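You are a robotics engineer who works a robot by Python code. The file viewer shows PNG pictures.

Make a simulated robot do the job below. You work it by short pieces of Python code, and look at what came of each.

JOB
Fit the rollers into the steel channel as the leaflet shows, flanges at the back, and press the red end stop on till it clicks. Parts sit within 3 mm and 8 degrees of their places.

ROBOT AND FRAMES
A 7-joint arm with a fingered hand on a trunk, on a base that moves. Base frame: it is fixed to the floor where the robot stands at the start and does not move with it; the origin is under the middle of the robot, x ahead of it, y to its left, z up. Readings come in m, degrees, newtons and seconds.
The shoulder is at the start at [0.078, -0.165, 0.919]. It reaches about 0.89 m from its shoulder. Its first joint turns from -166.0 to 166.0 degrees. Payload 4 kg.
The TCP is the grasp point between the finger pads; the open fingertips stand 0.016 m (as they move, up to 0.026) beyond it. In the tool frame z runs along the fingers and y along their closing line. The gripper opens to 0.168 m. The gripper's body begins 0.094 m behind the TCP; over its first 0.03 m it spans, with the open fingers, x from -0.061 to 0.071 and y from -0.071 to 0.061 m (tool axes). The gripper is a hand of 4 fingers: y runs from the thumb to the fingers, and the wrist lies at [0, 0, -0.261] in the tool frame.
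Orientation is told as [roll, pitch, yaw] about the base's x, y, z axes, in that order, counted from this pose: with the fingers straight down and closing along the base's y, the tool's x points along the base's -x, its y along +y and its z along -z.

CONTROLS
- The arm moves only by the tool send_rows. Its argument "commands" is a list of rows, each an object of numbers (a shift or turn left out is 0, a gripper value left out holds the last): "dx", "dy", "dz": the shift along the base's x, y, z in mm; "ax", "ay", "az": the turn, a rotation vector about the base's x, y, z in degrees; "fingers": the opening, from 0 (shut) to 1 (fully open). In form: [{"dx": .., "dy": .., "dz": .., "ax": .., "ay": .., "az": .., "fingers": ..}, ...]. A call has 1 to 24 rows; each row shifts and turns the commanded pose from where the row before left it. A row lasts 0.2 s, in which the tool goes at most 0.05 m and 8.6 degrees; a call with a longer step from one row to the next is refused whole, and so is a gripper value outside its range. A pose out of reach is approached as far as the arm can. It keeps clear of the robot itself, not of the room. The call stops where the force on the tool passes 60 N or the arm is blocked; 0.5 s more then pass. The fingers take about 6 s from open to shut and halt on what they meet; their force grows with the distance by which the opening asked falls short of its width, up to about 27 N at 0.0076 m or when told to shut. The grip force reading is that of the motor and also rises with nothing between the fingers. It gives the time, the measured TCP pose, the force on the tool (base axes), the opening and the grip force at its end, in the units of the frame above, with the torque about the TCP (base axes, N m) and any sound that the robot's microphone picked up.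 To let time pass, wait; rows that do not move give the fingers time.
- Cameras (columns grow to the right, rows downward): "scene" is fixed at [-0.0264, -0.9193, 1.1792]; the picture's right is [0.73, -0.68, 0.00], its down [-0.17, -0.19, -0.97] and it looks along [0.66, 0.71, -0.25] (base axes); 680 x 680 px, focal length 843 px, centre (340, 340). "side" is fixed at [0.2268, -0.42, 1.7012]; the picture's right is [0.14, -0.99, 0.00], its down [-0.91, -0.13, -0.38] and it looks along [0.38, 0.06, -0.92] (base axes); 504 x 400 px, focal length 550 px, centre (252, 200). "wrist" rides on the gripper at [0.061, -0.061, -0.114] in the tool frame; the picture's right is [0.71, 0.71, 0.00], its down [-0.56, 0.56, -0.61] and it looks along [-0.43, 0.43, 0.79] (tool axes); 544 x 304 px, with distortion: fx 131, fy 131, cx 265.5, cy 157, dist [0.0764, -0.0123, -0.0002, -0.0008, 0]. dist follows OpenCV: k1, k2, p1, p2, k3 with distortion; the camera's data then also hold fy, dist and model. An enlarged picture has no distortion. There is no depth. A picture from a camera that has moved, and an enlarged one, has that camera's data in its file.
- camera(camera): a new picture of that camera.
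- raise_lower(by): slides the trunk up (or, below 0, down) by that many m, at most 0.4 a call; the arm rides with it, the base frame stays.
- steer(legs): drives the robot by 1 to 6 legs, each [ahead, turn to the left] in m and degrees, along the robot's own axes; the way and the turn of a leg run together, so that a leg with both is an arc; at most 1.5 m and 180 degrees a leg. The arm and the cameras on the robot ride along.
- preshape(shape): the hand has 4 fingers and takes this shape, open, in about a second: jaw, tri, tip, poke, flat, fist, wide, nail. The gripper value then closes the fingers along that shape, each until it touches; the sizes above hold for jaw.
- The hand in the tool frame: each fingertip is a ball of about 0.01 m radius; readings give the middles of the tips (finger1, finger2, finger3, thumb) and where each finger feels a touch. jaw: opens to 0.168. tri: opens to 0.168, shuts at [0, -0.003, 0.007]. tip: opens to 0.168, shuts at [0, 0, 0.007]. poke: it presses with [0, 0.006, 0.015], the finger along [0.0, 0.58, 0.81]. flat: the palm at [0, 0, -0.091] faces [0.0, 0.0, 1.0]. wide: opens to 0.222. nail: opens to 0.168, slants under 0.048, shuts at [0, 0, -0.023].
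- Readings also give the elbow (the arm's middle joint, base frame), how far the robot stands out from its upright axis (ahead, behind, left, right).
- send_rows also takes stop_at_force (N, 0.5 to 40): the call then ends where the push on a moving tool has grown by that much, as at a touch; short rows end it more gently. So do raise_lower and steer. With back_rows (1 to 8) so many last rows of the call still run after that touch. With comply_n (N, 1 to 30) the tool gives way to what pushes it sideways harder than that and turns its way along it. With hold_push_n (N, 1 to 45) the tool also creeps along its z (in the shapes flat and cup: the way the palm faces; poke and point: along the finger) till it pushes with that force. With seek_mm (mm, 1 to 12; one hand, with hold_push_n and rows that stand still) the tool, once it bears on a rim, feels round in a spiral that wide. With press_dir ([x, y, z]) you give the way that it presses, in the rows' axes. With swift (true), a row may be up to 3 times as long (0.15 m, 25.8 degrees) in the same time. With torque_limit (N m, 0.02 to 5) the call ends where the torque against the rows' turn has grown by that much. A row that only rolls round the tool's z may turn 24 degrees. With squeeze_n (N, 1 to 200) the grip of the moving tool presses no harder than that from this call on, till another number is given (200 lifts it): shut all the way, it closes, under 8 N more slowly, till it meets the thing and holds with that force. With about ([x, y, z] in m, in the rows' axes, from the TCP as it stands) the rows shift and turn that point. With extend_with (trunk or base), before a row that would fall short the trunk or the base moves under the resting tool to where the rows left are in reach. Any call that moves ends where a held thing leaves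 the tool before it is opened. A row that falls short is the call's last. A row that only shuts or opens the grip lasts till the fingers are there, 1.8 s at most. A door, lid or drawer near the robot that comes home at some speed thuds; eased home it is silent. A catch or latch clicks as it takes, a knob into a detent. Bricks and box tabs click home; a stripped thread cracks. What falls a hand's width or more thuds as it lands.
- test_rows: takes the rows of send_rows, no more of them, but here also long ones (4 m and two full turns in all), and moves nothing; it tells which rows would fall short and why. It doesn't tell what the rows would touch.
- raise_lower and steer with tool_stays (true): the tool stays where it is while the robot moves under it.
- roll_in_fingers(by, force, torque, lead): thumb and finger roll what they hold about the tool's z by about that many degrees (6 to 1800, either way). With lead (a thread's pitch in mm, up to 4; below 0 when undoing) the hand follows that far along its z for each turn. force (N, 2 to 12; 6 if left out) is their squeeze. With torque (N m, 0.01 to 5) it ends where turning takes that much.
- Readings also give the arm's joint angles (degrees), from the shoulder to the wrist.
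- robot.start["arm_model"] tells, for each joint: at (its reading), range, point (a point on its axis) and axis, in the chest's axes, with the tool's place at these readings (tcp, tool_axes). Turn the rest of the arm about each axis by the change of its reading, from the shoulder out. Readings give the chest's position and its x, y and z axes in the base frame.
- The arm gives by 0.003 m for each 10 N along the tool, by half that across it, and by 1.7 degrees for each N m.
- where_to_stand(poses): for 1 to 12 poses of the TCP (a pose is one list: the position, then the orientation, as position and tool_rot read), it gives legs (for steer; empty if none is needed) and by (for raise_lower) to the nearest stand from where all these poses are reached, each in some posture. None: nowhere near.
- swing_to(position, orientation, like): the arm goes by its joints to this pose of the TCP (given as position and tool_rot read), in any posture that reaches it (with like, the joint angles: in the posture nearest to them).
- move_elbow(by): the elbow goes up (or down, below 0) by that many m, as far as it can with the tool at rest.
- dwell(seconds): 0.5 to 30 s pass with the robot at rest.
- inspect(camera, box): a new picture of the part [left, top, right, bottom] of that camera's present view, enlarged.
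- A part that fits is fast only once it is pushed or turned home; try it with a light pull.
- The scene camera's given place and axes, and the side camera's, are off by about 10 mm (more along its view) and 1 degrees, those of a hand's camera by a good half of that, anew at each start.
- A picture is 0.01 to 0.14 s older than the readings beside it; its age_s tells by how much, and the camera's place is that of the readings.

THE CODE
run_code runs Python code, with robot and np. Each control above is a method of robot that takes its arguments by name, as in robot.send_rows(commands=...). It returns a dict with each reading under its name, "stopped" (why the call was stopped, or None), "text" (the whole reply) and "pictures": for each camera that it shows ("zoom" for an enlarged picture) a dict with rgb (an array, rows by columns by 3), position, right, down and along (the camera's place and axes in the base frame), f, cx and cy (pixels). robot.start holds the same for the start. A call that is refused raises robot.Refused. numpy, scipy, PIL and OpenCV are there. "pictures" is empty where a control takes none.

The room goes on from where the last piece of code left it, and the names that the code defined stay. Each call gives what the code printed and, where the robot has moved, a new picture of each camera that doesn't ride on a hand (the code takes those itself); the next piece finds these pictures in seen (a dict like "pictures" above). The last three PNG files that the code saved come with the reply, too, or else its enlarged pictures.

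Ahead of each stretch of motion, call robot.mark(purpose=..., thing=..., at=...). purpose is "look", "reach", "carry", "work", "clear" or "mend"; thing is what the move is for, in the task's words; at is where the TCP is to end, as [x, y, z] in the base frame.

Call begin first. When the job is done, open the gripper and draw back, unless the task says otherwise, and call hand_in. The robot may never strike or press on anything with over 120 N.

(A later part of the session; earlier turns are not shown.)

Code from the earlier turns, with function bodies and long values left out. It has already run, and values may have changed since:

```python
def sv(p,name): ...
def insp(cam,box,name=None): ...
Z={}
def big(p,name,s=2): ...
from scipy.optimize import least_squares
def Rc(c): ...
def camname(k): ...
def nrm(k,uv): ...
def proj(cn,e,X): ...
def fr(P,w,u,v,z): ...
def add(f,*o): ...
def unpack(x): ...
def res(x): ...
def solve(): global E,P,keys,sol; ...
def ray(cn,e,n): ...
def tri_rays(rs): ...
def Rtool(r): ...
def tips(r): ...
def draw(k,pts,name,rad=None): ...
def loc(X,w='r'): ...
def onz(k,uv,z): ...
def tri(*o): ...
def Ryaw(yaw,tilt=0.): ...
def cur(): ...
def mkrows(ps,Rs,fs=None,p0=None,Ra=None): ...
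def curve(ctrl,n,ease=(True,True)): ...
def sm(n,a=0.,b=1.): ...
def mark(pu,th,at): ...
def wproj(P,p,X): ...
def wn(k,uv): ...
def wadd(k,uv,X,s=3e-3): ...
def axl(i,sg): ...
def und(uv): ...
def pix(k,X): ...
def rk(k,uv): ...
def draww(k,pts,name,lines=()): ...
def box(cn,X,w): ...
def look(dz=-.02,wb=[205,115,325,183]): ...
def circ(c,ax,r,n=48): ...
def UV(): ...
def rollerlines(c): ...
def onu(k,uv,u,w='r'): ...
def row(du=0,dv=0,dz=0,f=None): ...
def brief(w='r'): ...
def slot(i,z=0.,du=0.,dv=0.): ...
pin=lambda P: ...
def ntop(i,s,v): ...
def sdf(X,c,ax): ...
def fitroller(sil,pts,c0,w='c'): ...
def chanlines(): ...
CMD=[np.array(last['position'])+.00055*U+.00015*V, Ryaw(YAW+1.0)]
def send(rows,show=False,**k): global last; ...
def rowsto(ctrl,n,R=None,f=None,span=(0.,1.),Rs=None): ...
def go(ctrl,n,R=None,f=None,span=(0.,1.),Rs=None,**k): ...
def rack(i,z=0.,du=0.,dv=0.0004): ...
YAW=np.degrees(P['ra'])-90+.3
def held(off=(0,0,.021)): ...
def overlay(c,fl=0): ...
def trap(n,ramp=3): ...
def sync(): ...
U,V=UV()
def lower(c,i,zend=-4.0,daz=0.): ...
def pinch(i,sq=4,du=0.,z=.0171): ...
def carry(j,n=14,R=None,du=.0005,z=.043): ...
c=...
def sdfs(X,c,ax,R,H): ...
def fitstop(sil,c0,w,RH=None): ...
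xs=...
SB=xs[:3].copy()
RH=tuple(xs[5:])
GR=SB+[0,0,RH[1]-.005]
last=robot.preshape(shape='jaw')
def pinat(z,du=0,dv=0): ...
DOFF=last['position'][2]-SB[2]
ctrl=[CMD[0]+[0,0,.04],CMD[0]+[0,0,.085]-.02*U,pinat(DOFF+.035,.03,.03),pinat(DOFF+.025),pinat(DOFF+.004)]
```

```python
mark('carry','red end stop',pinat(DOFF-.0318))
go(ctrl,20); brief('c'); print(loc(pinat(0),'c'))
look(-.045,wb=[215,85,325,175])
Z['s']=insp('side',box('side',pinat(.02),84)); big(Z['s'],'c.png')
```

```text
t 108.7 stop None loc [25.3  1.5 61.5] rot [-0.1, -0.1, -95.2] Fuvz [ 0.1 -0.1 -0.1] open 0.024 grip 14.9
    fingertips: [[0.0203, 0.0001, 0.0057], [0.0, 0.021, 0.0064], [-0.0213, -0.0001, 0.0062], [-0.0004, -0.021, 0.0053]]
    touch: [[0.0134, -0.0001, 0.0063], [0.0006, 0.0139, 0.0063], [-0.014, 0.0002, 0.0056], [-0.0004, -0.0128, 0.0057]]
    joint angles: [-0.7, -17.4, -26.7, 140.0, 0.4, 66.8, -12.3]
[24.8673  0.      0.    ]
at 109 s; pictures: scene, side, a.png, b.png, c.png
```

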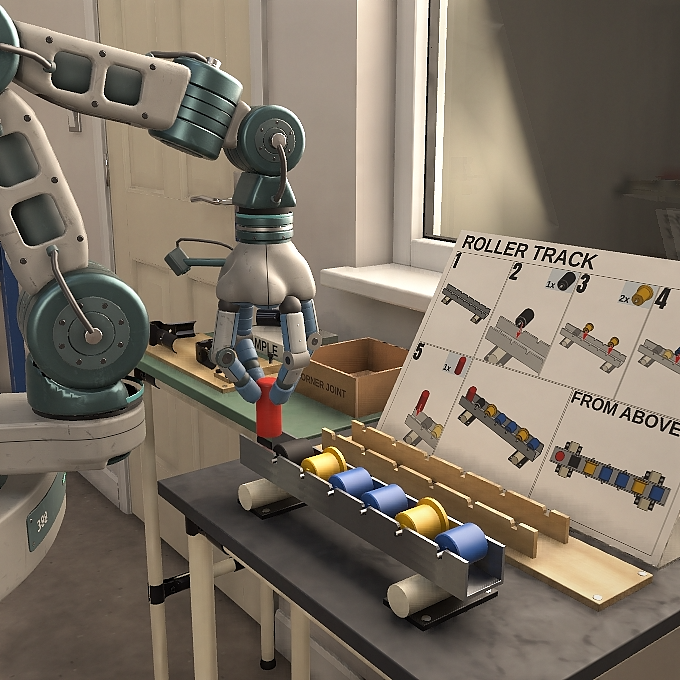

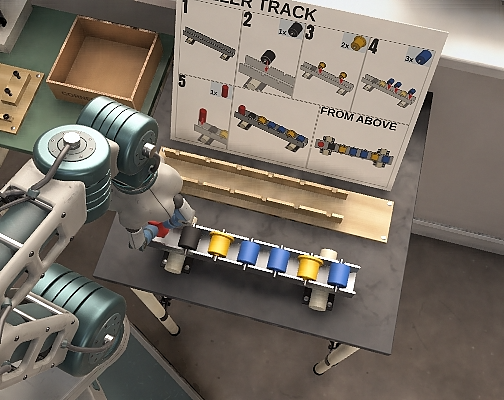

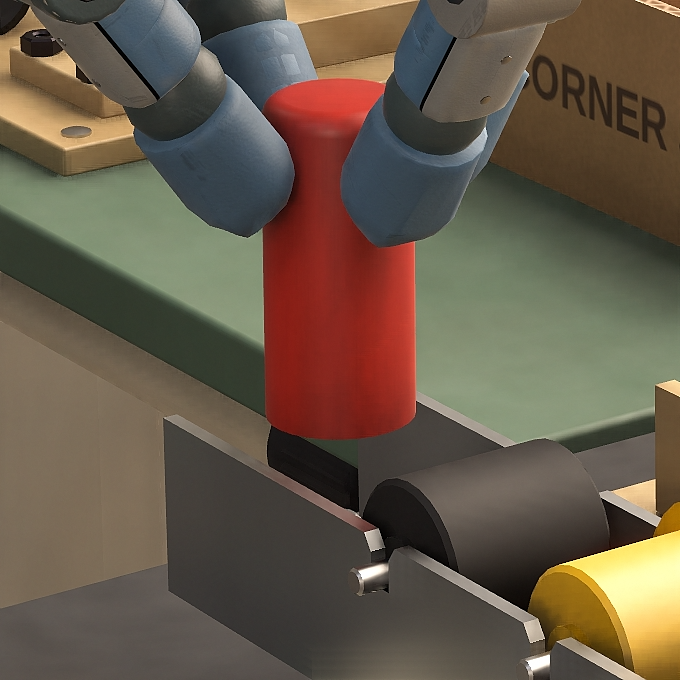

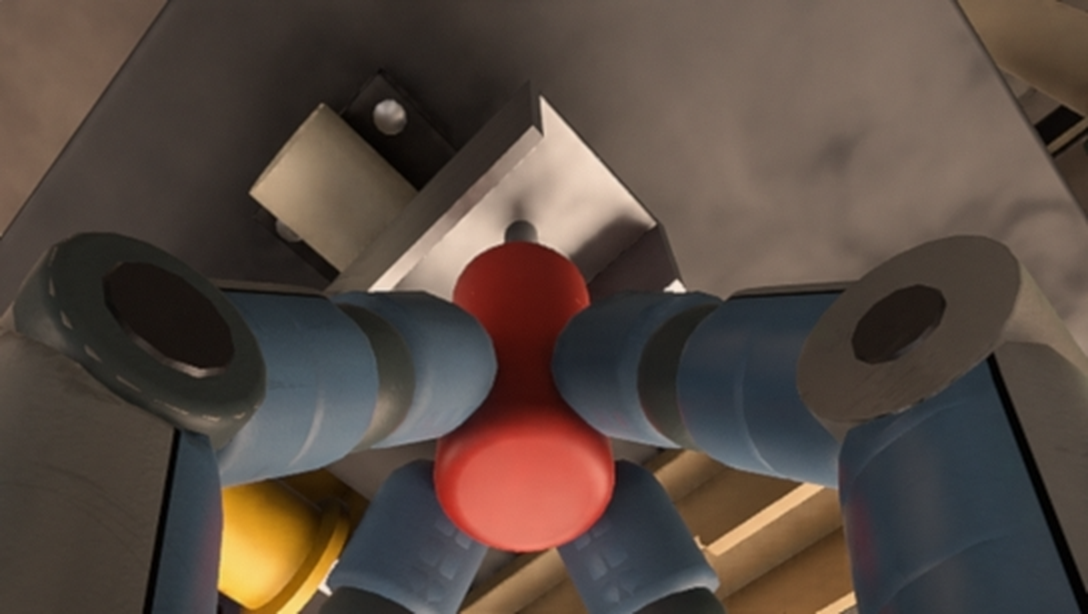

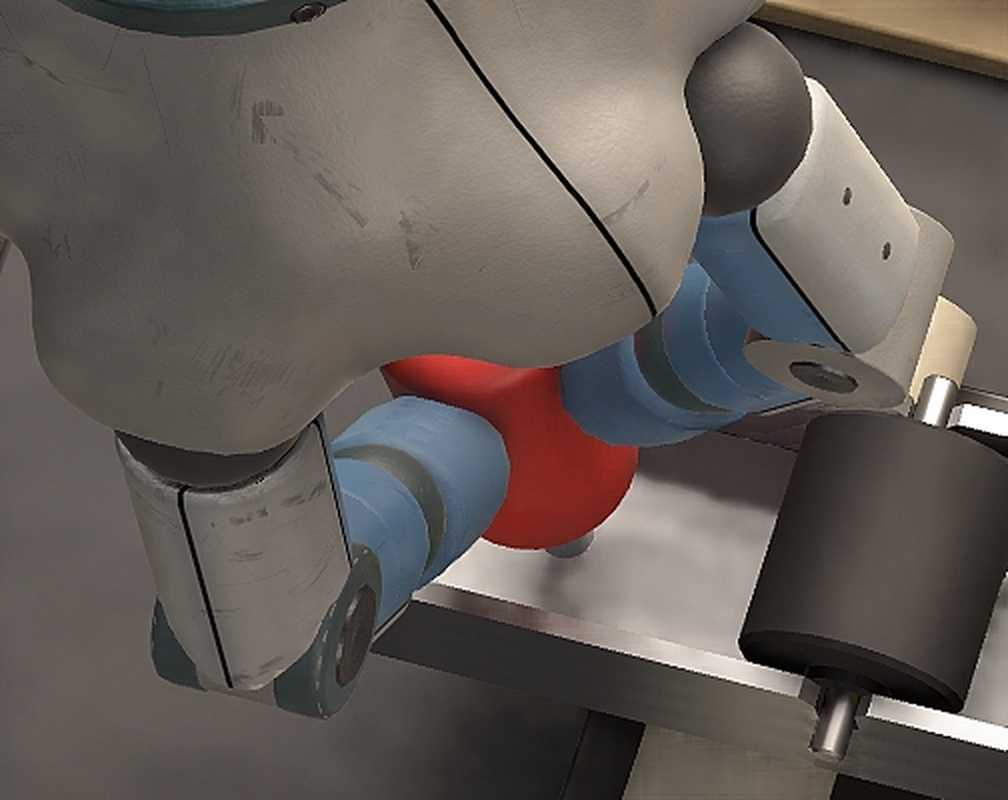

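```python
x=fitstop([('c',u) for u in [(263,240),(265,410),(415,250),(416,405),(340,440),(335,79)]]+[('s',u) for u in [(637,455),(620,505),(580,538),(530,549),(490,542),(386,378)]],pinat(.004),'c',RH)
x2=fitstop([('c',u) for u in [(263,240),(265,410),(415,250),(416,405),(340,440),(335,79)]]+[('w',u) for u in [(521,241),(454,295),(589,297),(435,480),(614,478),(524,552)]],pinat(.004),'c',RH)
print('pin top',loc(pin(P),'c'),'pin foot',loc(onz('s1',(340,428),P['cz']-.0318),'c'), pix('w',pinat(-.0318)), pix('w',fr(P,'c',0,-P['wi'],0)))
```

```text
stop bottom [25.8  0.1  3.7] lean [0.3 0.5] [] res [ 0.1  0.1  0.1  0.1  0.   0.  -0.1  0.1  0.  -0.1  0.   0.   0.   0. ]
stop bottom [25.3  0.2  3.4] lean [0.6 0.6] [] res [ 0.1 -0.   0.1  0.3 -0.   0.2  0.3  0.1  0.  -0.1 -0.1 -0.1  0.   0. ]
pin top [ 24.8673   0.219  -17.6597] pin foot [ 24.7935   0.5407 -31.8   ] [520.9947 239.7347] [544.6179 141.121 ]
at 109 s; pictures: none, as the robot has not moved
```

```python
soff=(x[:3]+x2[:3])/2-np.array(last['position'])
def sb(): return np.round(loc(np.array(last['position'])+soff,'c'),1)
send([row(-.3,0,-3),row(-.3,0,-5),row(dz=-5),row(dz=-4),row(dz=-2)],stop_at_force=5,squeeze_n=27); brief('c'); print(sb())
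d=np.array([24.9,.1])-sb()[:2]
if not last['stopped'] and np.abs(d).max()<1.0:
    mark('work','red end stop',pinat(DOFF-.0318))
    send([row(.5*d[0],.5*d[1],-1.5)]+[row(dz=-2)]*8,stop_at_force=6); brief('c'); print(sb())
look(-.03,wb=[215,85,325,175])
```

```text
t 110.2 stop None loc [25.9  1.2 42.8] rot [-0.1, -0.1, -95.2] Fuvz [ 0.7 -0.1  0.1] open 0.0244 grip 26.9
    fingertips: [[0.0188, 0.0005, 0.0058], [-0.0004, 0.0196, 0.0066], [-0.0201, -0.0002, 0.0056], [-0.0001, -0.0189, 0.0043]]
    touch: [[0.0129, -0.0007, 0.0054], [0.0004, 0.0139, 0.0058], [-0.0145, -0.0001, 0.0048], [-0.0003, -0.0135, 0.0064]]
    joint angles: [-0.7, -17.4, -25.2, 142.9, 0.3, 62.4, -12.2]
[ 26.2  -0.2 -15.1]
at 110 s; pictures: scene, side, a.png, b.png
```

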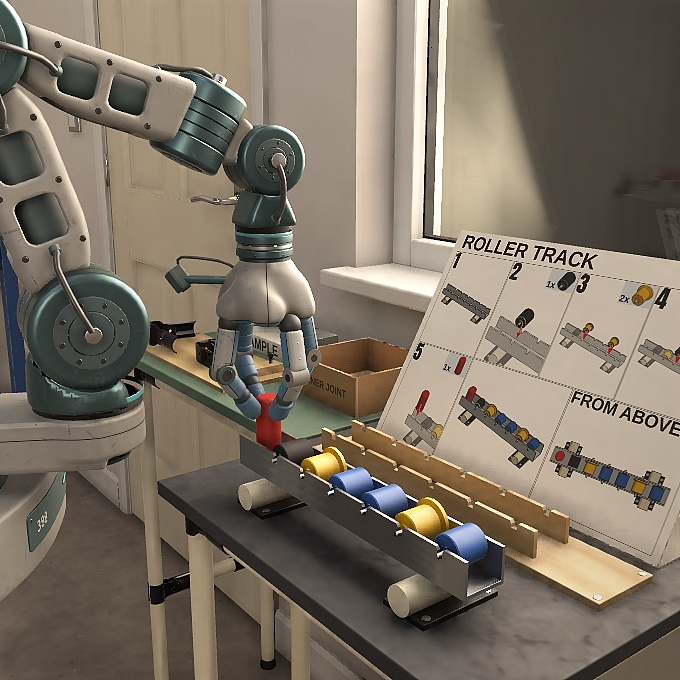

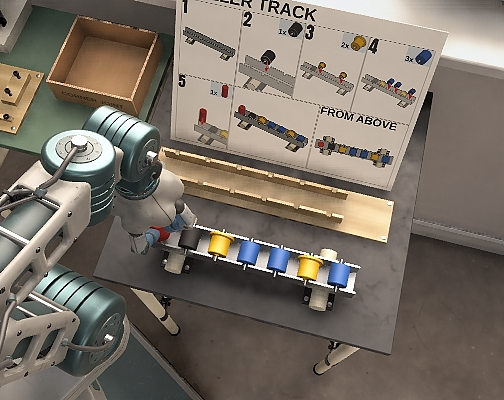

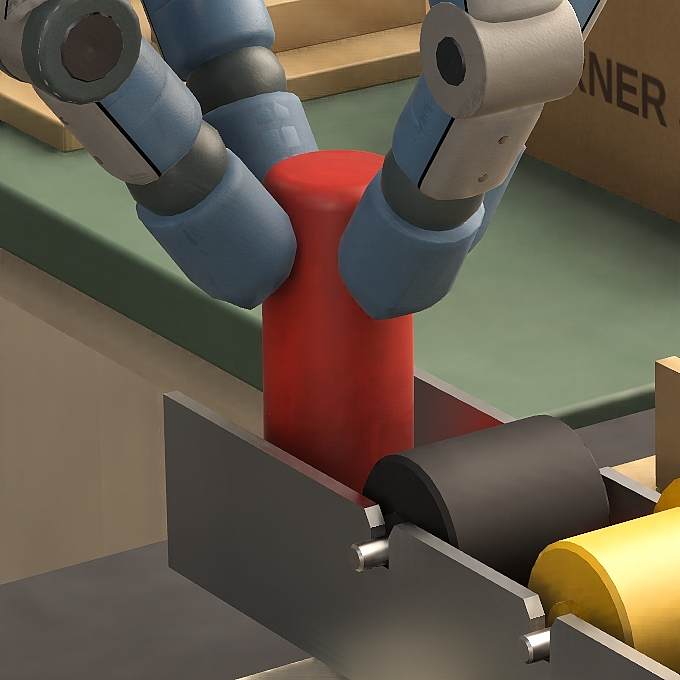

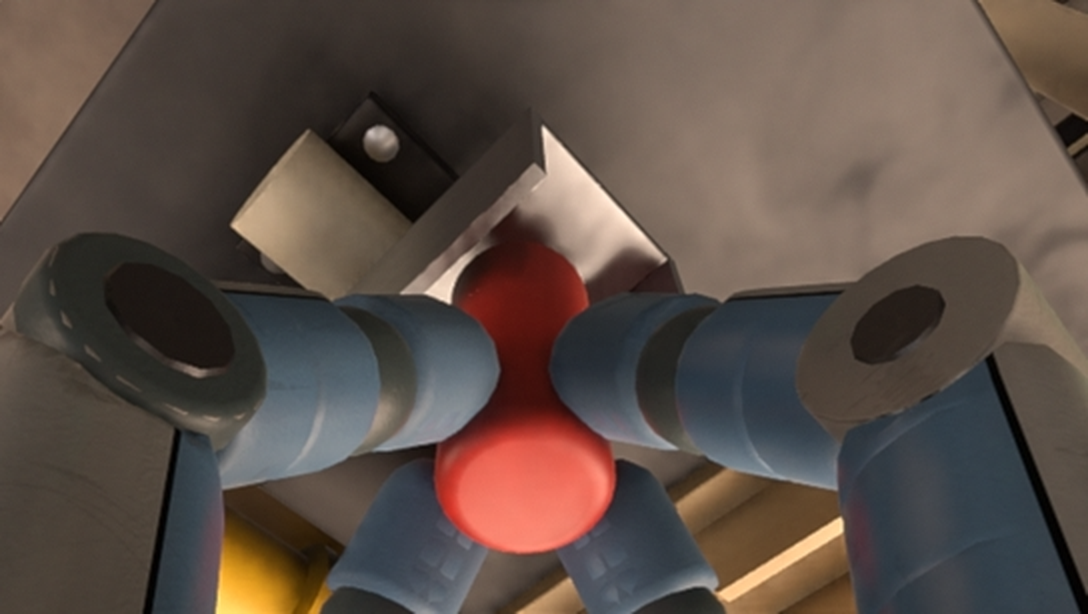

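```python
x2=fitstop([('c',u) for u in [(262,320),(264,430),(412,320),(414,435),(335,150)]]+[('w',u) for u in [(521,241),(453,297),(588,297),(435,480),(615,478),(524,553)]],pinat(-.015),'c',RH)
print(pix('w',fr(P,'c',0,-P['wi'],0)),pix('w',fr(P,'c',0,P['wi'],-.0318)))
Z['s']=insp('side',box('side',pinat(.02),84))
draww('s',[],'a.png',[circ(pinat(-.0155),[0,0,1.],.014)])
```

```text
stop bottom [ 25.   -0.2 -15. ] lean [0.3 0.5] [] res [ 0.1 -0.1 -0.1  0.2  0.1  0.3 -0.  -0.  -0.1 -0.1  0.1  0.   0. ]
[547.0009 176.1653] [667.4215 261.1703]
at 110 s; pictures: a.png
```

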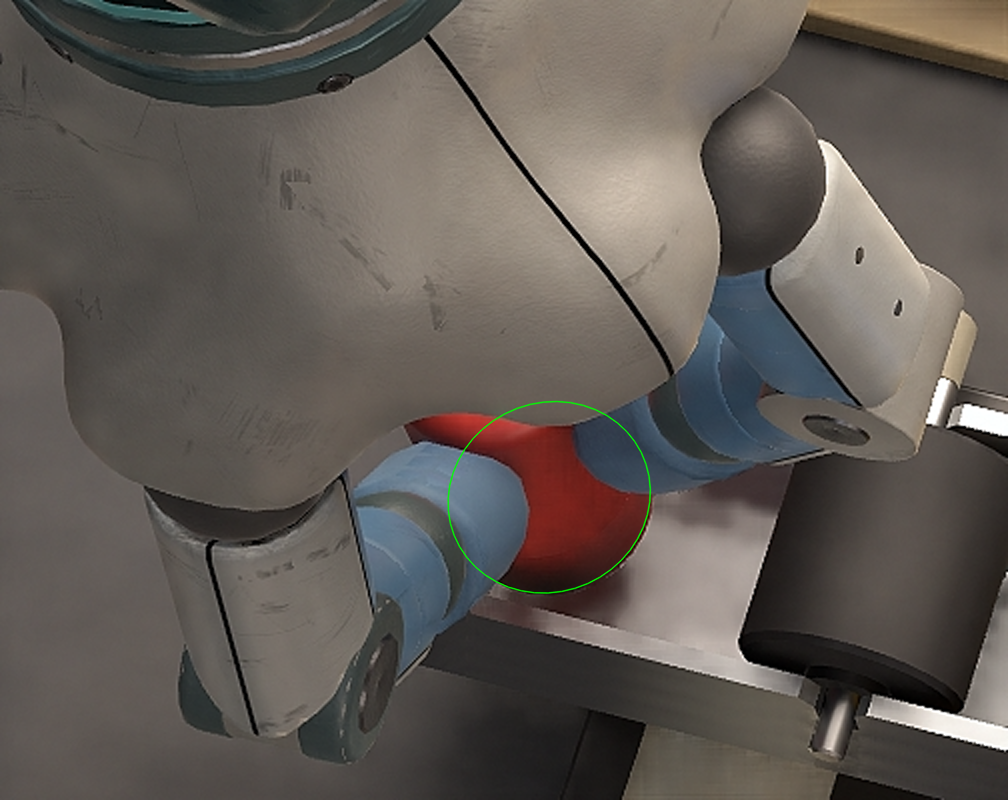

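```python
mark('work','red end stop',pinat(DOFF-.0318))
send([row(-.2,0,-1.5)]+[row(dz=-2)]*8,stop_at_force=6); brief('c'); print(sb())
look(-.03,wb=[215,85,325,175])
```

```text
t 112.5 stop None loc [24.5  0.5 26.6] rot [0.0, -0.2, -95.2] Fuvz [1.5 0.2 3.4] open 0.0246 grip 27.1
    fingertips: [[0.0188, 0.0005, 0.0058], [-0.0004, 0.0196, 0.0066], [-0.0201, -0.0002, 0.0056], [-0.0001, -0.0189, 0.0043]]
    touch: [[0.0124, 0.0001, 0.0057], [-0.0003, 0.0142, 0.006], [-0.0149, -0.0002, 0.0065], [-0.0002, -0.0126, 0.0051]]
    joint angles: [-0.9, -17.3, -23.7, 145.3, 0.3, 58.3, -12.1]
    heard: snap
[ 24.8  -0.8 -31.3]
at 112 s; pictures: scene, side, a.png, b.png
```

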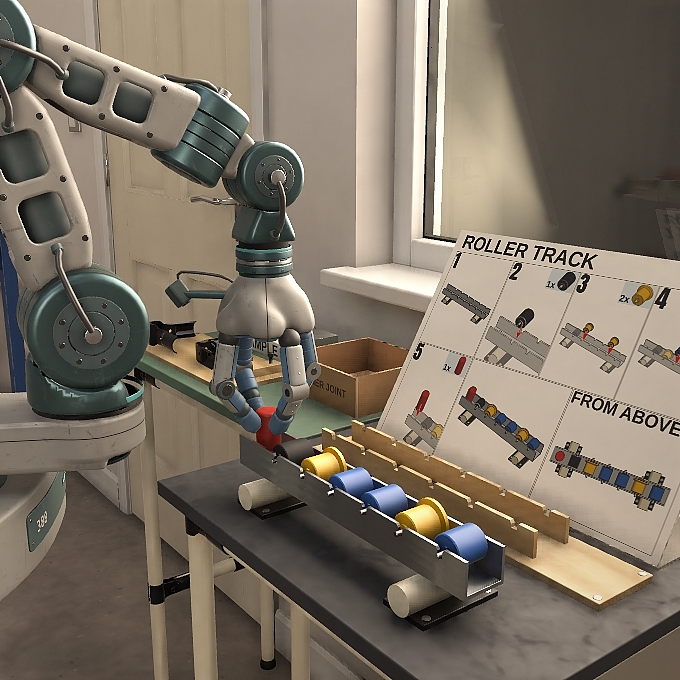

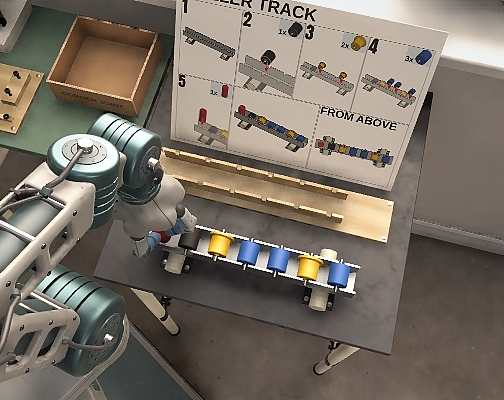

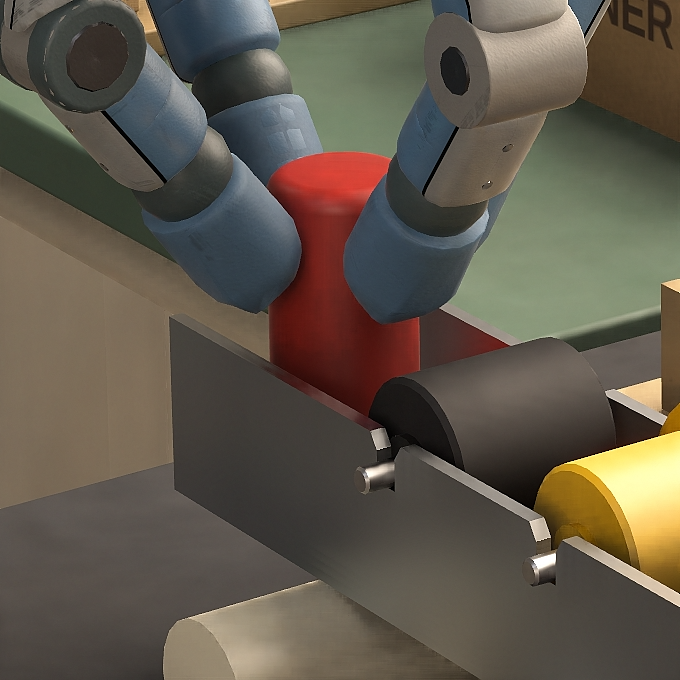

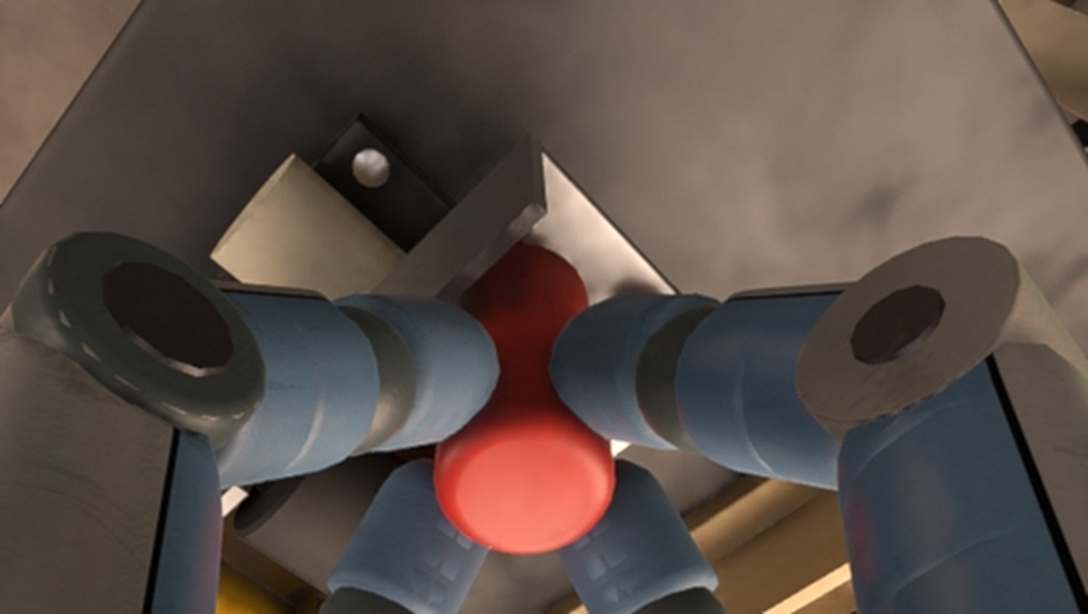

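```python
mark('work','red end stop',pinat(DOFF-.031))
send([row(dz=.8)]*3+[row(),row()]); brief('c'); print(sb())
Z['c']=insp('scene',box('scene',pinat(-.0034,-.0004,.0005),114),'a.png')
```

```text
t 114.0 stop None loc [24.5  0.4 26.8] rot [0.0, -0.1, -95.2] Fuvz [ 1.4 -0.8  1.3] open 0.0246 grip 26.8
    mean force: [-0.19, -0.78, 0.7]
    fingertips: [[0.0193, 0.0004, 0.0059], [-0.0004, 0.0196, 0.0066], [-0.0201, -0.0002, 0.0056], [-0.0001, -0.0189, 0.0043]]
    touch: [[0.013, -0.0001, 0.0055], [-0.0002, 0.0138, 0.0055], [-0.014, -0.0007, 0.0059], [0.0001, -0.0135, 0.0043]]
    joint angles: [-0.8, -17.3, -23.8, 145.3, 0.3, 58.4, -12.1]
[ 24.8  -0.9 -31.1]
at 114 s; pictures: scene, side, a.png
```

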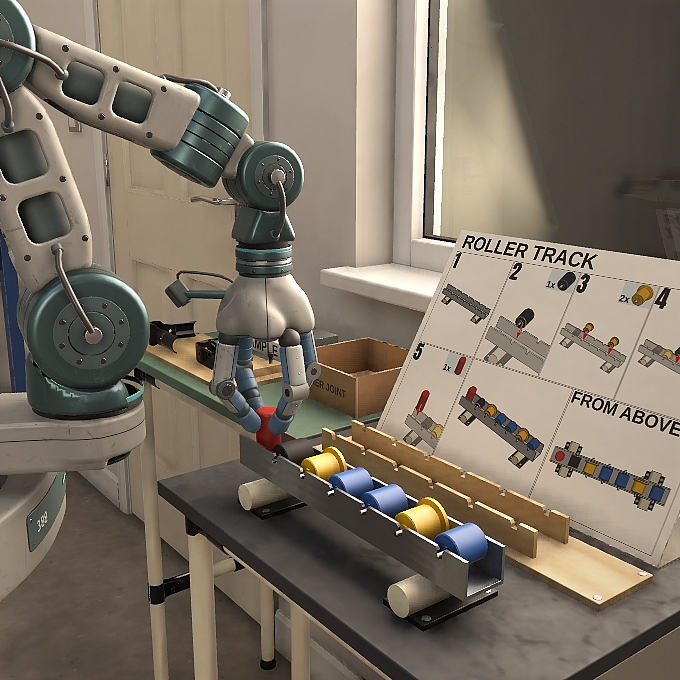

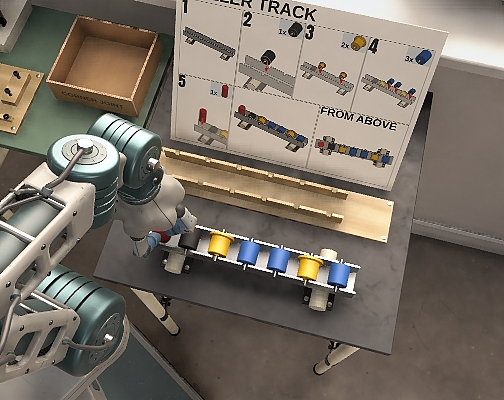

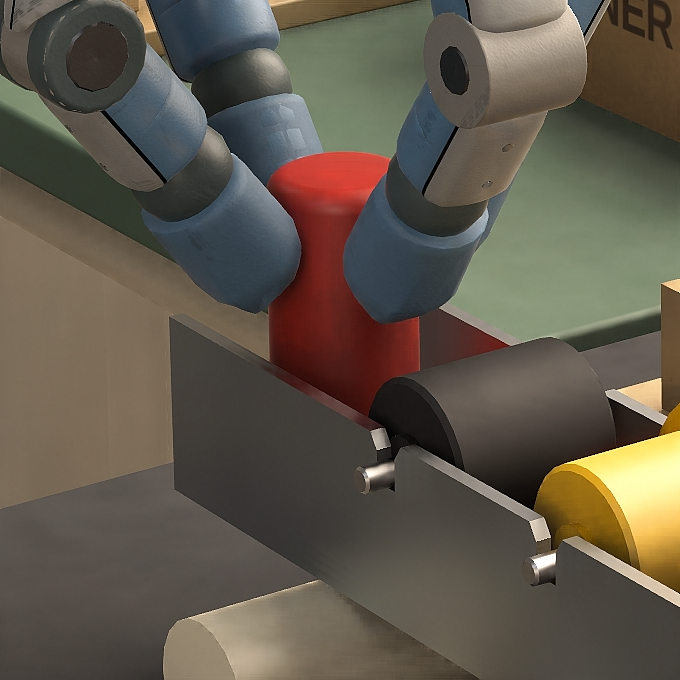

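```python
send([row(dz=.9)]*3+[row(),row()]); brief('c'); print(sb())
Z['c']=insp('scene',box('scene',pinat(-.0034,-.0004,.0005),114),'a.png')
```

```text
t 115.5 stop None loc [24.6  0.4 27.1] rot [-0.1, -0.1, -95.2] Fuvz [ 1.1  0.  -8.9] open 0.0249 grip 27.0
    mean force: [-0.12, 0.33, -9.07]
    fingertips: [[0.0193, 0.0004, 0.0059], [-0.0004, 0.0196, 0.0066], [-0.0201, -0.0002, 0.0056], [0.0003, -0.0191, 0.006]]
    touch: [[0.0137, 0.0006, 0.0059], [0.0004, 0.0132, 0.0061], [-0.0142, 0.0007, 0.0063], [-0.0002, -0.0136, 0.0059]]
    joint angles: [-0.8, -17.3, -23.8, 145.3, 0.2, 58.6, -12.1]
[ 24.9  -0.9 -30.8]
at 115 s; pictures: scene, side, a.png
```

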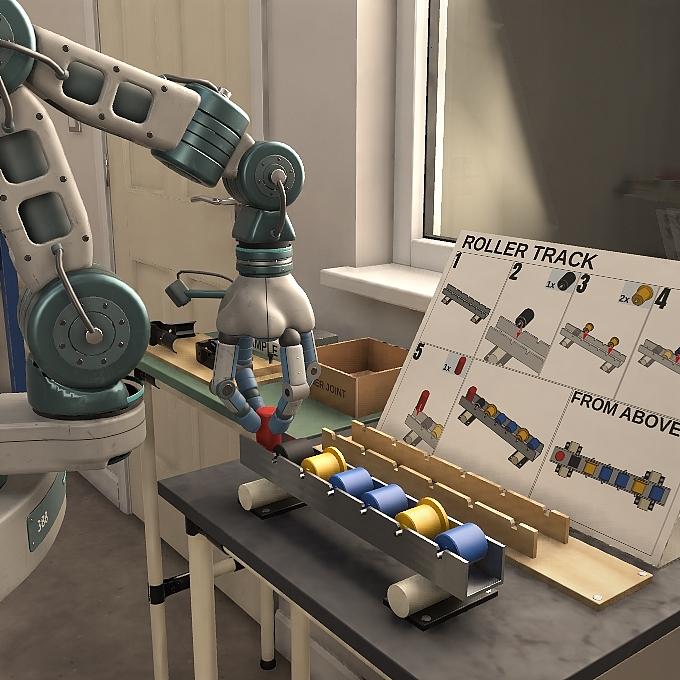

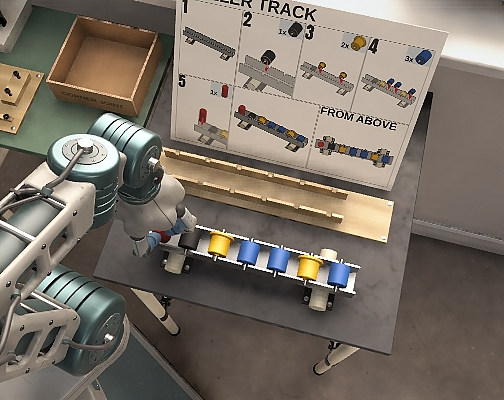

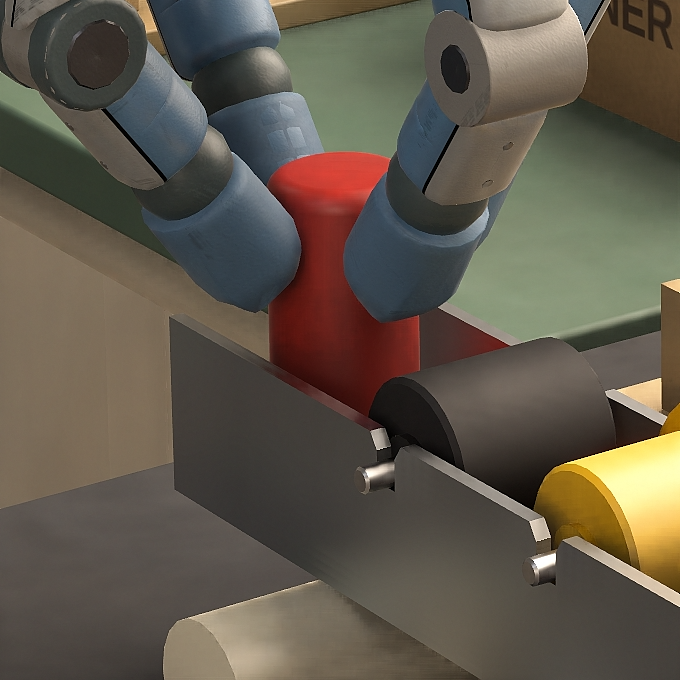

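```python
end=pinat(.135,-.02,.01); mark('clear','red end stop',end)
send([row(f=.038)],squeeze_n=200); brief('c'); sync()
go([CMD[0]+[0,0,.06],end],12,f=[None]*3+[.09]*9); brief('c')
Z['cf1']=insp('scene',[232,395,392,555],'a.png')
Z['cf2']=insp('scene',[350,460,510,620],'b.png')
Z['sf']=insp('side',[135,190,370,320]); big(Z['sf'],'c.png')
```

```text
t 117.1 stop None loc [24.6  0.5 26.9] rot [-0.1, -0.1, -95.2] Fuvz [-0.4  0.2 -0.2] open 0.0383 grip 0.1
    mean force: [-0.58, 0.23, -0.01]
    fingertips: [[0.0291, -0.0001, 0.0056], [0.0001, 0.0282, 0.0073], [-0.0282, -0.0005, 0.0071], [0.0005, -0.0288, 0.007]]
    joint angles: [-0.9, -17.3, -23.6, 145.2, 0.3, 58.5, -12.2]
t 119.7 stop None loc [  5.6   8.8 138.2] rot [-0.1, -0.1, -95.1] Fuvz [-0.1 -0.6 -0.2] open 0.0892 grip 0.0
    fingertips: [[0.0538, -0.0005, 0.007], [-0.0001, 0.0546, 0.0067], [-0.0542, 0.0009, 0.0066], [0.0, -0.0538, 0.0067]]
    joint angles: [-4.2, -17.8, -28.8, 125.9, 1.3, 83.1, -9.4]
at 120 s; pictures: scene, side, a.png, b.png, c.png
```

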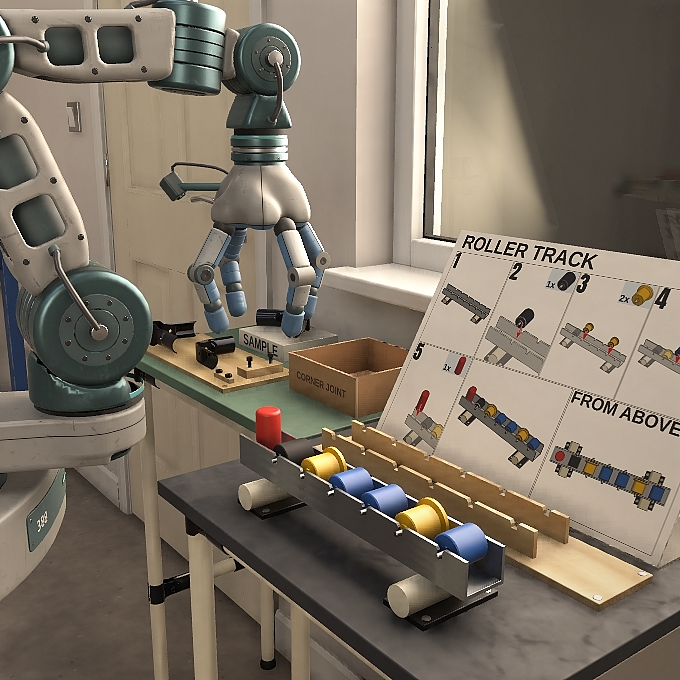

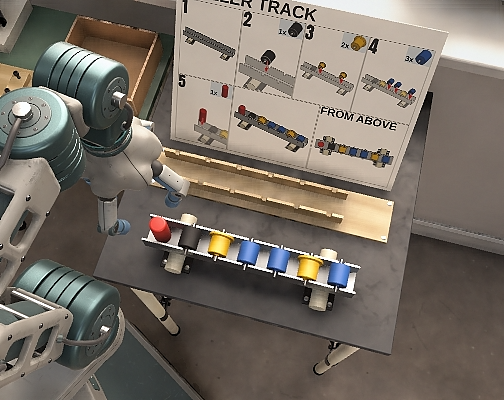

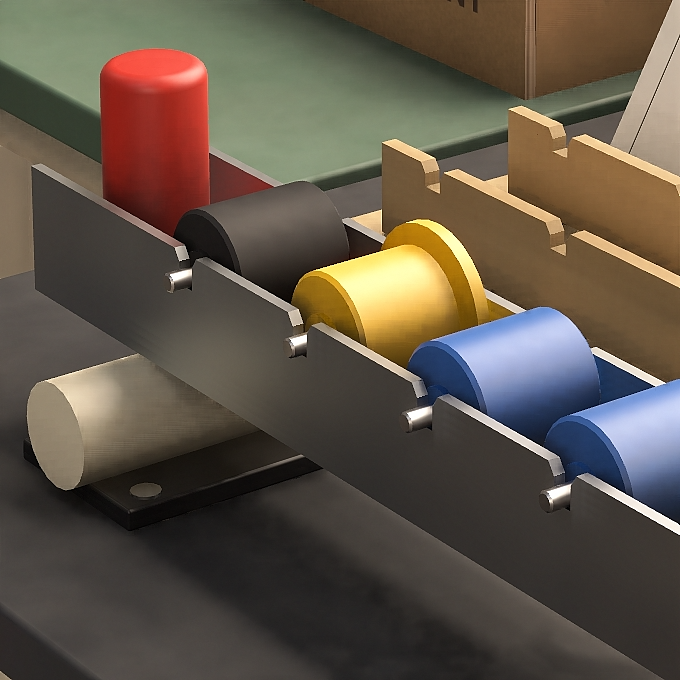

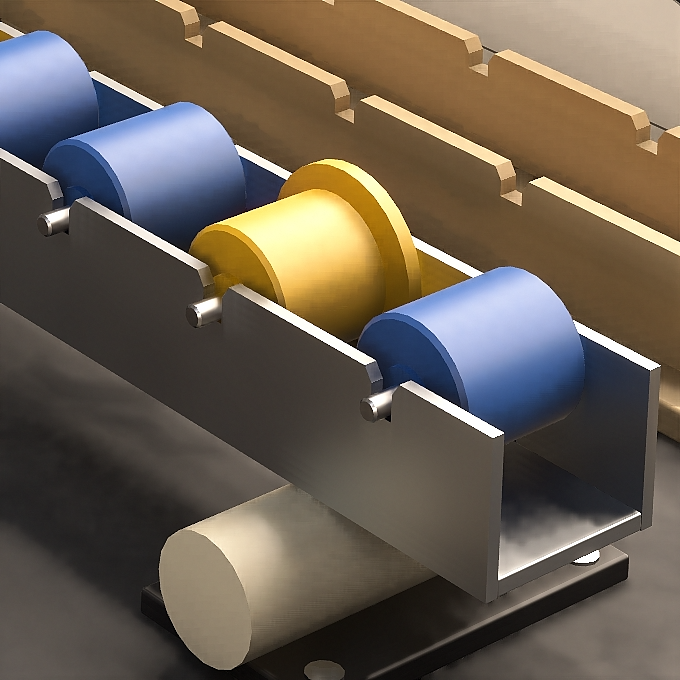

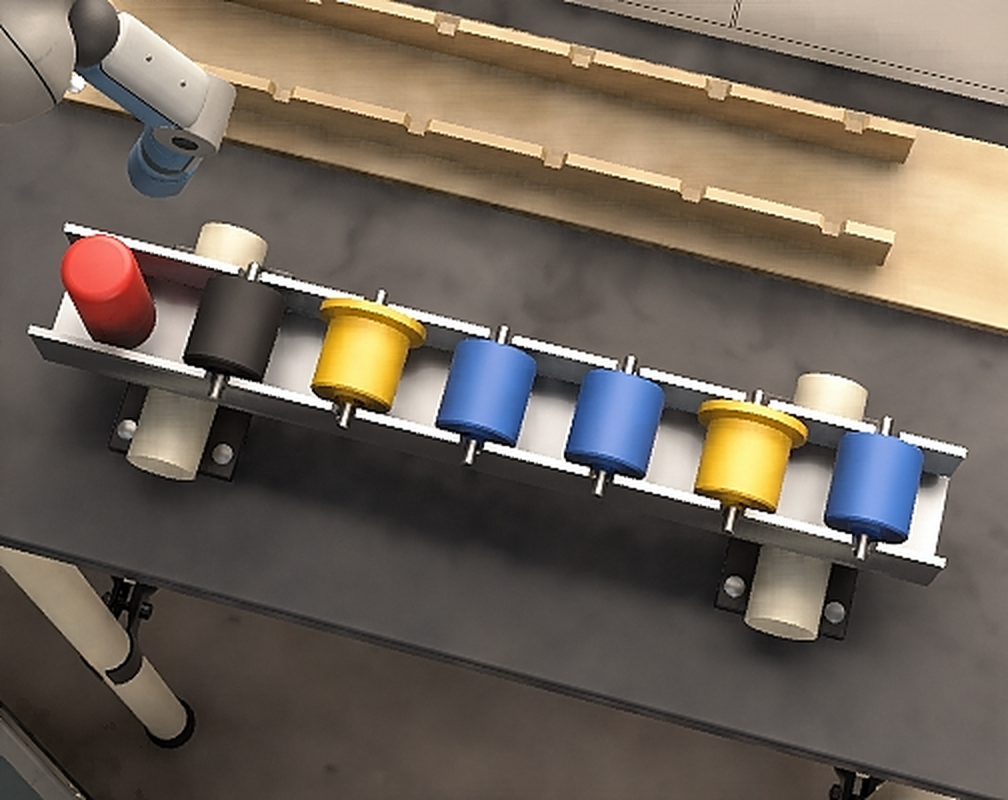

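```python
fc=[('cf1',(171,283)),('cf1',(291,348)),('cf1',(407,422)),('cf1',(546,502)),('cf2',(193,315)),('cf2',(367,410))]
fs=[(213,396),(342,425),(468,462),(597,492),(728,528),(861,556)]
rs=[(255,263),(383,290),(505,326),(632,356),(760,391),(887,418)]
for i in range(6):
    X,e=tri(fc[i],('sf',fs[i])); s=loc(slot(i,-.0064),'c'); a=loc(X,'c'); b=loc(onz('sf',rs[i],P['cz']-.004),'c')
    print(i+1,'front end off',np.round(a-s+[0,27,0],1),'rear end off',np.round((b-s-[0,27,0])[:2],1),'skew',round(np.degrees(np.arctan2(b[0]-a[0],54)),1))
print('stop top',loc(tri(('cf1',(154,64)),('sf',(98,268)))[0],'c'),'expected',loc(pinat(-.0318+RH[1]),'c'))
```

```text
1 front end off [-0.3 -0.1 -0.6] rear end off [0.1 0.1] skew 0.4
2 front end off [ 0.3  1.4 -0.4] rear end off [1.  2.1] skew 0.8
3 front end off [-0.  -0.6 -0.2] rear end off [ 0.2 -0. ] skew 0.2
4 front end off [-0.4  0.4 -0.6] rear end off [0.1 0.7] skew 0.6
5 front end off [-0.  -0.6 -0.2] rear end off [ 0.4 -0.5] skew 0.4
6 front end off [-0.1  1.3 -0.1] rear end off [-0.9  1.4] skew -0.8
stop top [25.6638 -0.512  30.8556] expected [24.8673  0.     29.8704]
at 120 s; pictures: none, as the robot has not moved
```

Request:
hand_in()

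```text
Handed in.
```

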